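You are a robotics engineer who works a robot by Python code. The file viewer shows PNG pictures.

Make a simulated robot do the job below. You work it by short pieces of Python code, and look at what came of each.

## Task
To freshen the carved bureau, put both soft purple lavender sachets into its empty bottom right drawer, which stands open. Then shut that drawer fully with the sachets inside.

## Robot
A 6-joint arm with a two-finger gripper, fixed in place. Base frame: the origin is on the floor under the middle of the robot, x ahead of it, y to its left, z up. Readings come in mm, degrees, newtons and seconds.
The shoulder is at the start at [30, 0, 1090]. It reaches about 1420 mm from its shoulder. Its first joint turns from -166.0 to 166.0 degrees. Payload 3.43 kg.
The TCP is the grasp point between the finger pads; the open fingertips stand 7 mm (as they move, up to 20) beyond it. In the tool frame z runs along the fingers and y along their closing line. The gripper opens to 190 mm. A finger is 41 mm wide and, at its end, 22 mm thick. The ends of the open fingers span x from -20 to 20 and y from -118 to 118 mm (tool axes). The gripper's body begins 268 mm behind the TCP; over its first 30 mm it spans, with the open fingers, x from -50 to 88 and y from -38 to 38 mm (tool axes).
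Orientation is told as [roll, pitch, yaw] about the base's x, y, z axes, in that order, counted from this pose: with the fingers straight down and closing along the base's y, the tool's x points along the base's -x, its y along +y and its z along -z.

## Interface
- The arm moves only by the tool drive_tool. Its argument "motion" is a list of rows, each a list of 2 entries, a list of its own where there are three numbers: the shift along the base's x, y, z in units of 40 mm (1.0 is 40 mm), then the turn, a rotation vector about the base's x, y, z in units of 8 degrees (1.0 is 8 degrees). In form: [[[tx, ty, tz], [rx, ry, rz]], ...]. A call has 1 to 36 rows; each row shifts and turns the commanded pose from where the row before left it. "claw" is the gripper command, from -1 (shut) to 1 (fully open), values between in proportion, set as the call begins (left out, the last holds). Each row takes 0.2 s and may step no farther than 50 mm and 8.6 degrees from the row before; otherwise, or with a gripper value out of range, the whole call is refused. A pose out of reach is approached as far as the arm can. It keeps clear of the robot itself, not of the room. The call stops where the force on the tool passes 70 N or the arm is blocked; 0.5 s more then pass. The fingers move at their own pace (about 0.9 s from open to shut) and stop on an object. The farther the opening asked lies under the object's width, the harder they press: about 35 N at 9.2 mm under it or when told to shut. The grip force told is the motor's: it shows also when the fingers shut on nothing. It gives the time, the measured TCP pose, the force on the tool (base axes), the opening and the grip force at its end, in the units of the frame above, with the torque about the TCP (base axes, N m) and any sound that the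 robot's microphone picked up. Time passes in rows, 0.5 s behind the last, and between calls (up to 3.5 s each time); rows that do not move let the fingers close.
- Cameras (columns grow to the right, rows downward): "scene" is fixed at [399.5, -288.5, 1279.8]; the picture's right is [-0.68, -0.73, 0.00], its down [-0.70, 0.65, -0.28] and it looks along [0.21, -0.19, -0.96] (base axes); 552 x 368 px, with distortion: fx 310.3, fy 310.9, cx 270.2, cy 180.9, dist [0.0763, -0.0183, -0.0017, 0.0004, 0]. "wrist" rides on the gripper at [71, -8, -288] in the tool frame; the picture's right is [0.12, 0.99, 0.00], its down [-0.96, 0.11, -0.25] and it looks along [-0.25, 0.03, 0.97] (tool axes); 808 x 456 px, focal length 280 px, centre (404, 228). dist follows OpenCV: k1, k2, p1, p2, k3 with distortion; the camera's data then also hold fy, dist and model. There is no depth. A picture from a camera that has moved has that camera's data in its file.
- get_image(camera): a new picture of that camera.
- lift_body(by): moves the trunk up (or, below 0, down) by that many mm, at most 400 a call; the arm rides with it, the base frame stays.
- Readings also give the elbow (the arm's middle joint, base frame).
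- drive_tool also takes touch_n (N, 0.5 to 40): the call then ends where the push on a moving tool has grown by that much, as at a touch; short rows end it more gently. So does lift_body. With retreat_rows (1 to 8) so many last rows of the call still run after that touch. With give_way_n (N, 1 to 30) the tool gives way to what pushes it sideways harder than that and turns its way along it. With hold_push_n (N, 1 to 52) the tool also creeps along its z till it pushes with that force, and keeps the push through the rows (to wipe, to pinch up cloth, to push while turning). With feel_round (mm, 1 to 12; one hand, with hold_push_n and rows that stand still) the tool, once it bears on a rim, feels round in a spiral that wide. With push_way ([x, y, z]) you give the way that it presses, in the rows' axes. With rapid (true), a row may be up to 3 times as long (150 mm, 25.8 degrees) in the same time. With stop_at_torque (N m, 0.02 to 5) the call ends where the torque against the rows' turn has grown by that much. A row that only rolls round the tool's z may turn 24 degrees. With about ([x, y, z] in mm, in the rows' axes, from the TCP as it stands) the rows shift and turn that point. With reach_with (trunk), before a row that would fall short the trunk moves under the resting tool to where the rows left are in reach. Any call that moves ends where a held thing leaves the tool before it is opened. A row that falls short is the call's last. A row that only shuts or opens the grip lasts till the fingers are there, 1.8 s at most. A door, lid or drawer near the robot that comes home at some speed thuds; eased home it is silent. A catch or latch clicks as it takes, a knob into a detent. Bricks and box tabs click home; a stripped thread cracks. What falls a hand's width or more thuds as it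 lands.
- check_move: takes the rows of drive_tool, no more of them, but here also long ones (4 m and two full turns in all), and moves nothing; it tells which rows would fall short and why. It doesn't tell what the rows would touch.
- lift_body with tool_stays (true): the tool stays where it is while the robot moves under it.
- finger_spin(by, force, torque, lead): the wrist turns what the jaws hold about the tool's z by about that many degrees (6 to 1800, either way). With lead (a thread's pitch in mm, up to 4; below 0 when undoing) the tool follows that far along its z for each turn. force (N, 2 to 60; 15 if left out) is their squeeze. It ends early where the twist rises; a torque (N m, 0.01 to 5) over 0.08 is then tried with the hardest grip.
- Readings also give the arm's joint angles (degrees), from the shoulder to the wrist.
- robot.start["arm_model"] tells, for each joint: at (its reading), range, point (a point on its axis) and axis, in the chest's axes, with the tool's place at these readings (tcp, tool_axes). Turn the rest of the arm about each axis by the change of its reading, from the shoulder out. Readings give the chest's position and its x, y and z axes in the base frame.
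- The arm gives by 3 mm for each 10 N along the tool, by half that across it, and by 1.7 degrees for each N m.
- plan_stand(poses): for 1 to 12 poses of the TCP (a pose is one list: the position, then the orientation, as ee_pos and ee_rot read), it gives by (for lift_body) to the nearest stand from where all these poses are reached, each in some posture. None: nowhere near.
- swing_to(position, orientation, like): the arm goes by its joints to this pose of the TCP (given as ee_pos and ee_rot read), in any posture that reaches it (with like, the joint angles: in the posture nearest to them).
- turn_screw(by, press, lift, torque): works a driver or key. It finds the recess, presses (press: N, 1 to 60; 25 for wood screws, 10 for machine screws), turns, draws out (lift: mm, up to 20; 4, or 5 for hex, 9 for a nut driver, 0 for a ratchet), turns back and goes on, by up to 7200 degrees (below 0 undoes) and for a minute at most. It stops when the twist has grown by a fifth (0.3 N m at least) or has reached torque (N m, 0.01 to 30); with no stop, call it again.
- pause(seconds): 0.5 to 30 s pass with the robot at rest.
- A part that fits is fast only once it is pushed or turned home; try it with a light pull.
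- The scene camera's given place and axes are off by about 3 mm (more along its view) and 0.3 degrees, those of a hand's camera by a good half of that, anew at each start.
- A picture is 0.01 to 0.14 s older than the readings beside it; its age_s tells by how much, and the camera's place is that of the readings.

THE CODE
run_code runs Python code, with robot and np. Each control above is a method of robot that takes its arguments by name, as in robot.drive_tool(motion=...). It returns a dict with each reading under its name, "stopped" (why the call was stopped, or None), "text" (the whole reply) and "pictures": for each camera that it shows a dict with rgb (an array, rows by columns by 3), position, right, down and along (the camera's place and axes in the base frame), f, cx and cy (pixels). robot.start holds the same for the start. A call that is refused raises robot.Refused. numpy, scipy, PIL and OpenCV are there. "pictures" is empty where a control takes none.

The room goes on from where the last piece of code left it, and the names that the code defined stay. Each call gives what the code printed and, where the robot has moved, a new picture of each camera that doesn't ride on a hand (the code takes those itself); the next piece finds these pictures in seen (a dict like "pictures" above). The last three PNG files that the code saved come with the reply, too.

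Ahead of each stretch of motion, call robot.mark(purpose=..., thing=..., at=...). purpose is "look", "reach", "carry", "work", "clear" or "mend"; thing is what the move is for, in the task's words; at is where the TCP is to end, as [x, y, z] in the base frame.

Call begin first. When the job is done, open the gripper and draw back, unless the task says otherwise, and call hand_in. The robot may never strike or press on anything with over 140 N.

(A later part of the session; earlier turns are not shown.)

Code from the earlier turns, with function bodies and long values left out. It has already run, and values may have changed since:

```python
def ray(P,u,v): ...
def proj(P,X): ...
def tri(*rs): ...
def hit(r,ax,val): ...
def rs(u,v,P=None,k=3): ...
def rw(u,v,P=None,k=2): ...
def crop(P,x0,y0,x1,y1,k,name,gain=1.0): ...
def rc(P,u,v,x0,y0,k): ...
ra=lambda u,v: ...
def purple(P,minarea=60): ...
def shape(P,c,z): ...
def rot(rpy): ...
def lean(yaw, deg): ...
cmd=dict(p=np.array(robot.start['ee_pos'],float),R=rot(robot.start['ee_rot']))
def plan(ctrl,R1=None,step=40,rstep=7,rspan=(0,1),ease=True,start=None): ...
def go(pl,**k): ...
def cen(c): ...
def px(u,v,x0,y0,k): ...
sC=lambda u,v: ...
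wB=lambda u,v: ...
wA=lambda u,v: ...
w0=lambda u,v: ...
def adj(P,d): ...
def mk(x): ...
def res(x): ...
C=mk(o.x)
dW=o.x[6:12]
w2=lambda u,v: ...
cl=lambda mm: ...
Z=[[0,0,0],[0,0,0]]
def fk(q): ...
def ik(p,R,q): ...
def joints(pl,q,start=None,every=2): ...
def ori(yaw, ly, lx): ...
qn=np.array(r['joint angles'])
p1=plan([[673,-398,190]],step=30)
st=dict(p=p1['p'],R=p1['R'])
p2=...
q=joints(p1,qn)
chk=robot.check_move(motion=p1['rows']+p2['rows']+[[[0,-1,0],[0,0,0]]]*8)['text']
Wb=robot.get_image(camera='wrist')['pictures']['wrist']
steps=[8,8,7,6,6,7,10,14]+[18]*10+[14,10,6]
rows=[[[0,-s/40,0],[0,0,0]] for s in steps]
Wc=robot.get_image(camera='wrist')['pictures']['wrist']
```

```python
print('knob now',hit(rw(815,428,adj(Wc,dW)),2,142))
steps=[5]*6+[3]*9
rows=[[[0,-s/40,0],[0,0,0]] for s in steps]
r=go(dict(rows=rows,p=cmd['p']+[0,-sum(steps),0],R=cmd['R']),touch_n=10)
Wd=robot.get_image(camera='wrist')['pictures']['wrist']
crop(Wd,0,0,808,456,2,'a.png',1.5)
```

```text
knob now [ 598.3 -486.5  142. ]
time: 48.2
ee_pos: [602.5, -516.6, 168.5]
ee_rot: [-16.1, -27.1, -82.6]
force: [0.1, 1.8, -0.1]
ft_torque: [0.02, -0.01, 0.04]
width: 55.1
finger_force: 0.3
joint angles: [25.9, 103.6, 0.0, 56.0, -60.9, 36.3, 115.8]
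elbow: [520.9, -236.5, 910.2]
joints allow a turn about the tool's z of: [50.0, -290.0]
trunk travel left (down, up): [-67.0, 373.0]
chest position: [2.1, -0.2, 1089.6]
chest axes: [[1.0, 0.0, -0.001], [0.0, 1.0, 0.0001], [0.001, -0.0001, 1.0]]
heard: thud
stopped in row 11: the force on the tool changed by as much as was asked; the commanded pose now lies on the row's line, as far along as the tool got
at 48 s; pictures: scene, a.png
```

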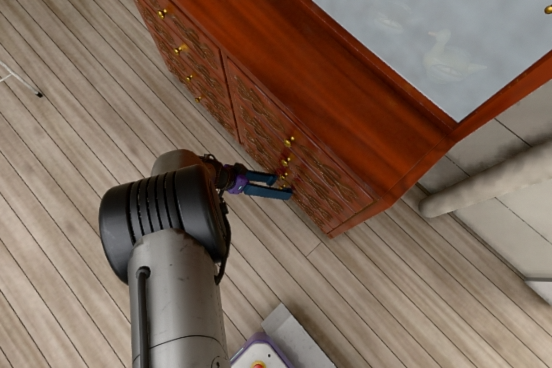

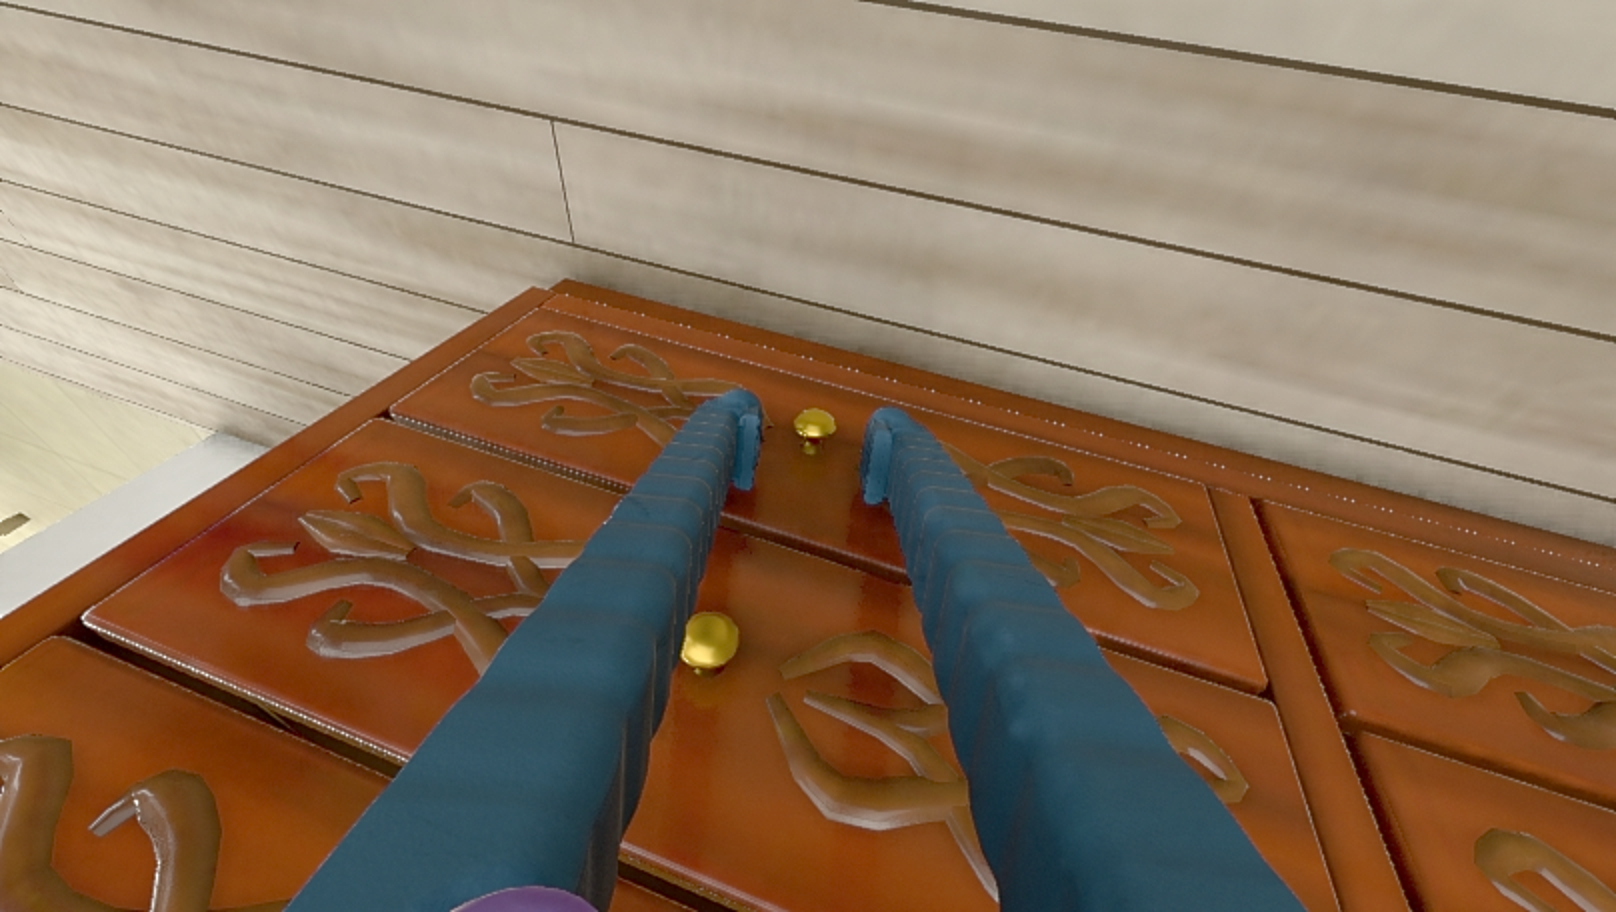

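```python
robot.mark(purpose='clear',thing='bottom right drawer',at=[615,-340,250])
r=go(plan([[604,-480,180]],step=20))
r=go(plan([[615,-340,250]],step=36),claw=1)
We=robot.get_image(camera='wrist')['pictures']['wrist']
Se=robot.get_image(camera='scene')['pictures']['scene']
crop(We,0,0,808,456,2,'a.png',1.5)
crop(Se,170,60,410,260,6,'b.png',1.5)
```

```text
time: 49.0
ee_pos: [603.3, -481.0, 178.5]
ee_rot: [-15.9, -27.3, -82.6]
force: [-0.2, -0.6, 0.1]
ft_torque: [-0.03, 0.01, -0.01]
width: 55.1
finger_force: 0.2
joint angles: [23.1, 101.5, 0.0, 61.2, -62.9, 35.7, 121.5]
elbow: [536.4, -216.7, 931.6]
joints allow a turn about the tool's z of: [50.0, -290.0]
trunk travel left (down, up): [-67.0, 373.0]
chest position: [2.1, -0.2, 1089.6]
chest axes: [[1.0, 0.0, -0.001], [0.0, 1.0, 0.0], [0.001, 0.0, 1.0]]
time: 50.8
ee_pos: [613.3, -337.6, 250.2]
ee_rot: [-16.0, -27.2, -82.5]
force: [0.4, -1.0, 0.4]
ft_torque: [-0.03, -0.01, -0.02]
width: 189.8
finger_force: 0.0
joint angles: [11.9, 92.3, 0.0, 77.6, -62.7, 34.7, 134.5]
elbow: [584.9, -115.8, 1023.3]
joints allow a turn about the tool's z of: [40.0, -300.0]
trunk travel left (down, up): [-67.0, 373.0]
chest position: [2.2, -0.2, 1089.6]
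chest axes: [[1.0, 0.0, -0.0011], [0.0, 1.0, 0.0], [0.0011, 0.0, 1.0]]
at 51 s; pictures: scene, a.png, b.png
```

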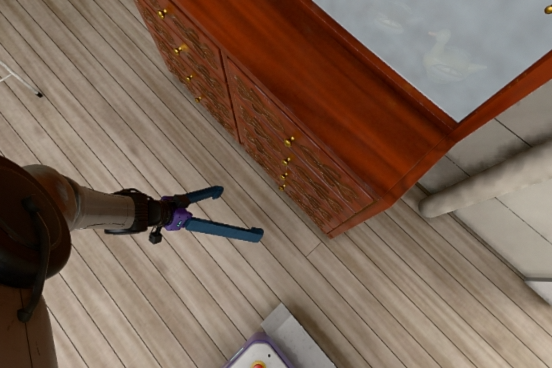

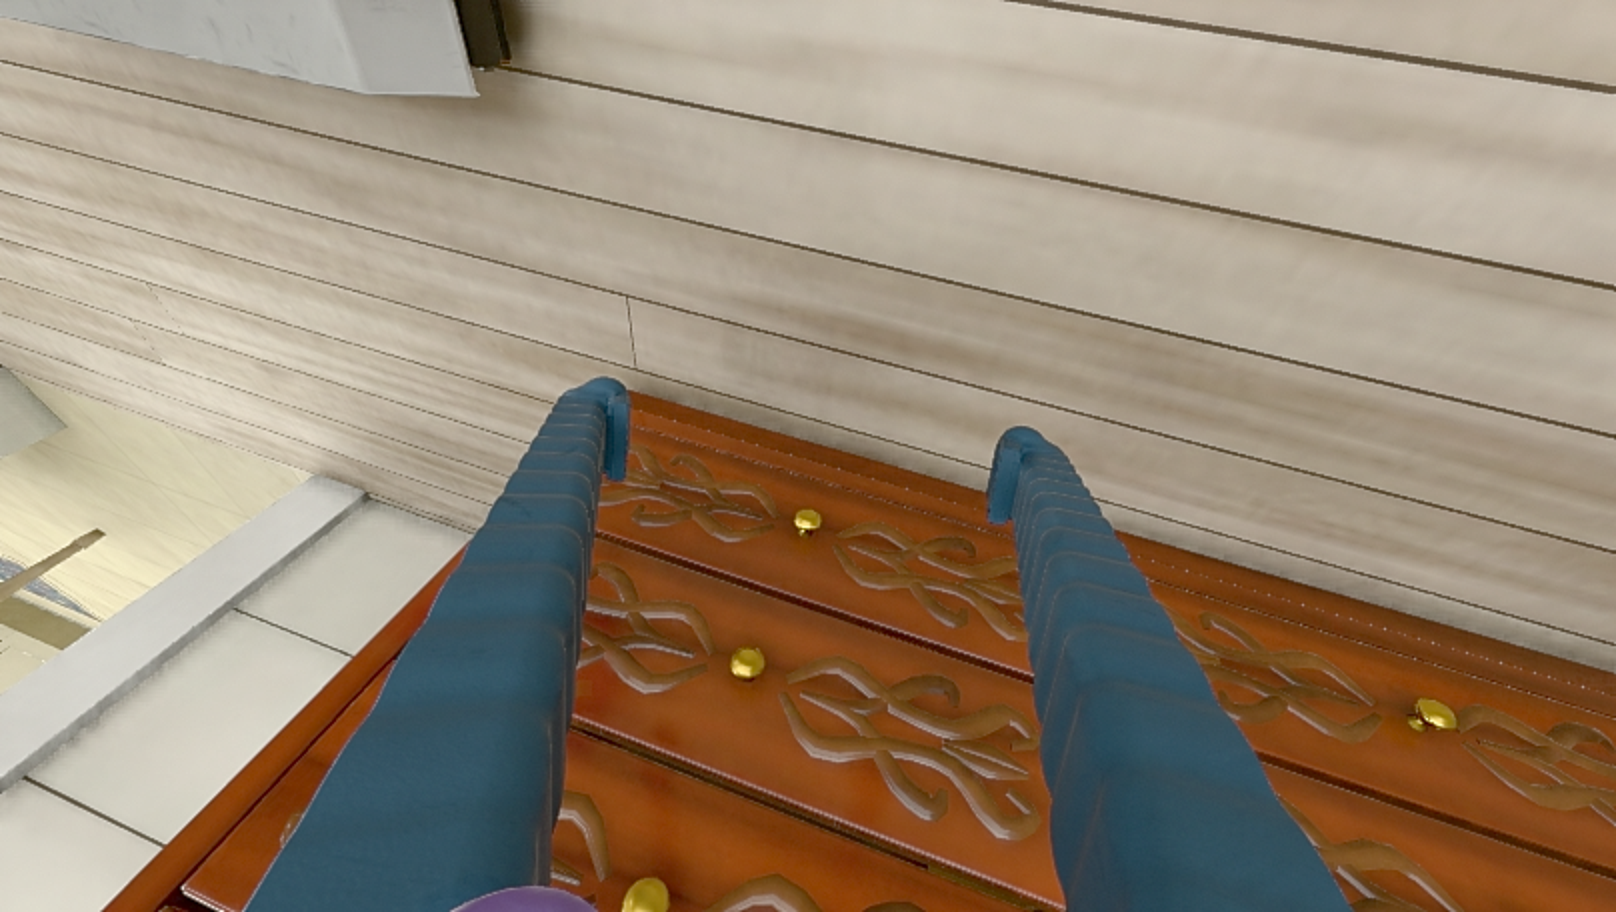

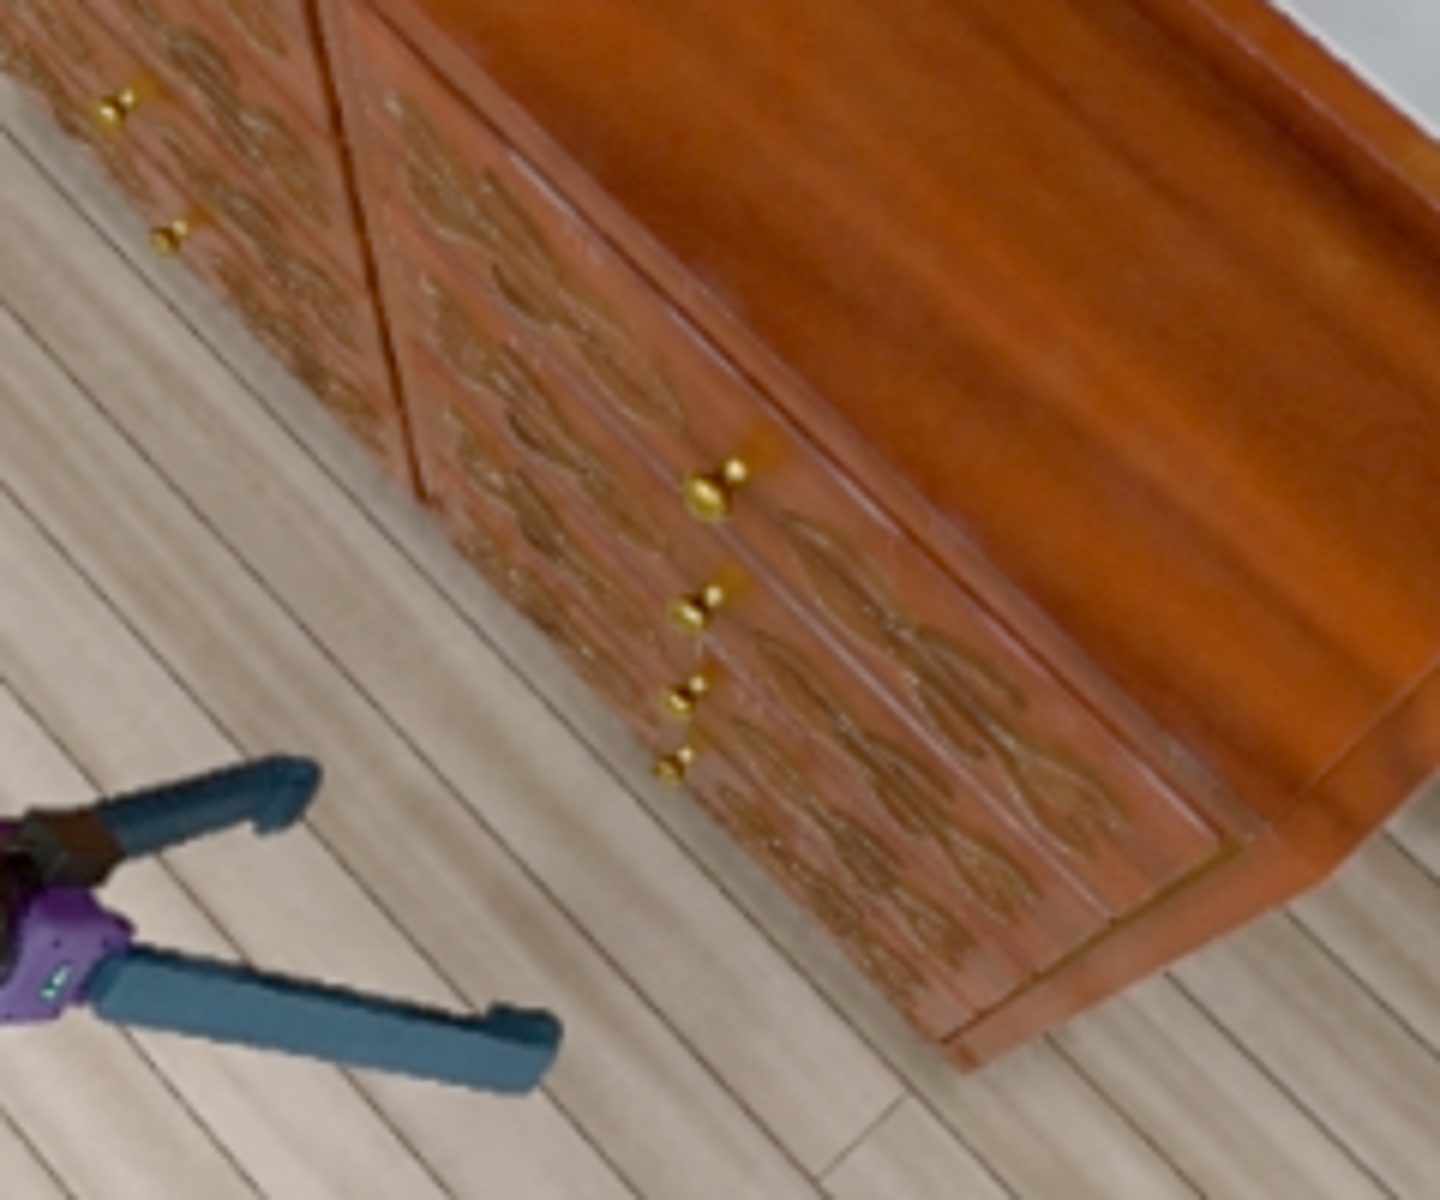

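```python
for uv in [(705,498),(689,615),(677,701),(669,768)]:
    print(hit(ray(C['S'],*px(*uv,170,60,6)),0,597))
Ae=adj(We,dW)
for a,b in [((669,768),(807,521)),((677,701),(747,663))]:
    print(tri(ray(C['S'],*px(*a,170,60,6)),rw(*b,Ae)))
```

```text
[ 597.  -525.5  567.1]
[ 597.  -524.7  425.9]
[ 597.  -523.8  286. ]
[ 597.  -524.1  141.2]
(array([ 596.4, -524.1,  139.8]), [0.8, 0.8])
(array([ 596.9, -524.3,  282.6]), [0.8, 0.8])
at 51 s; pictures: none, as the robot has not moved
```

Request:
hand_in()

```text
Handed in.
```

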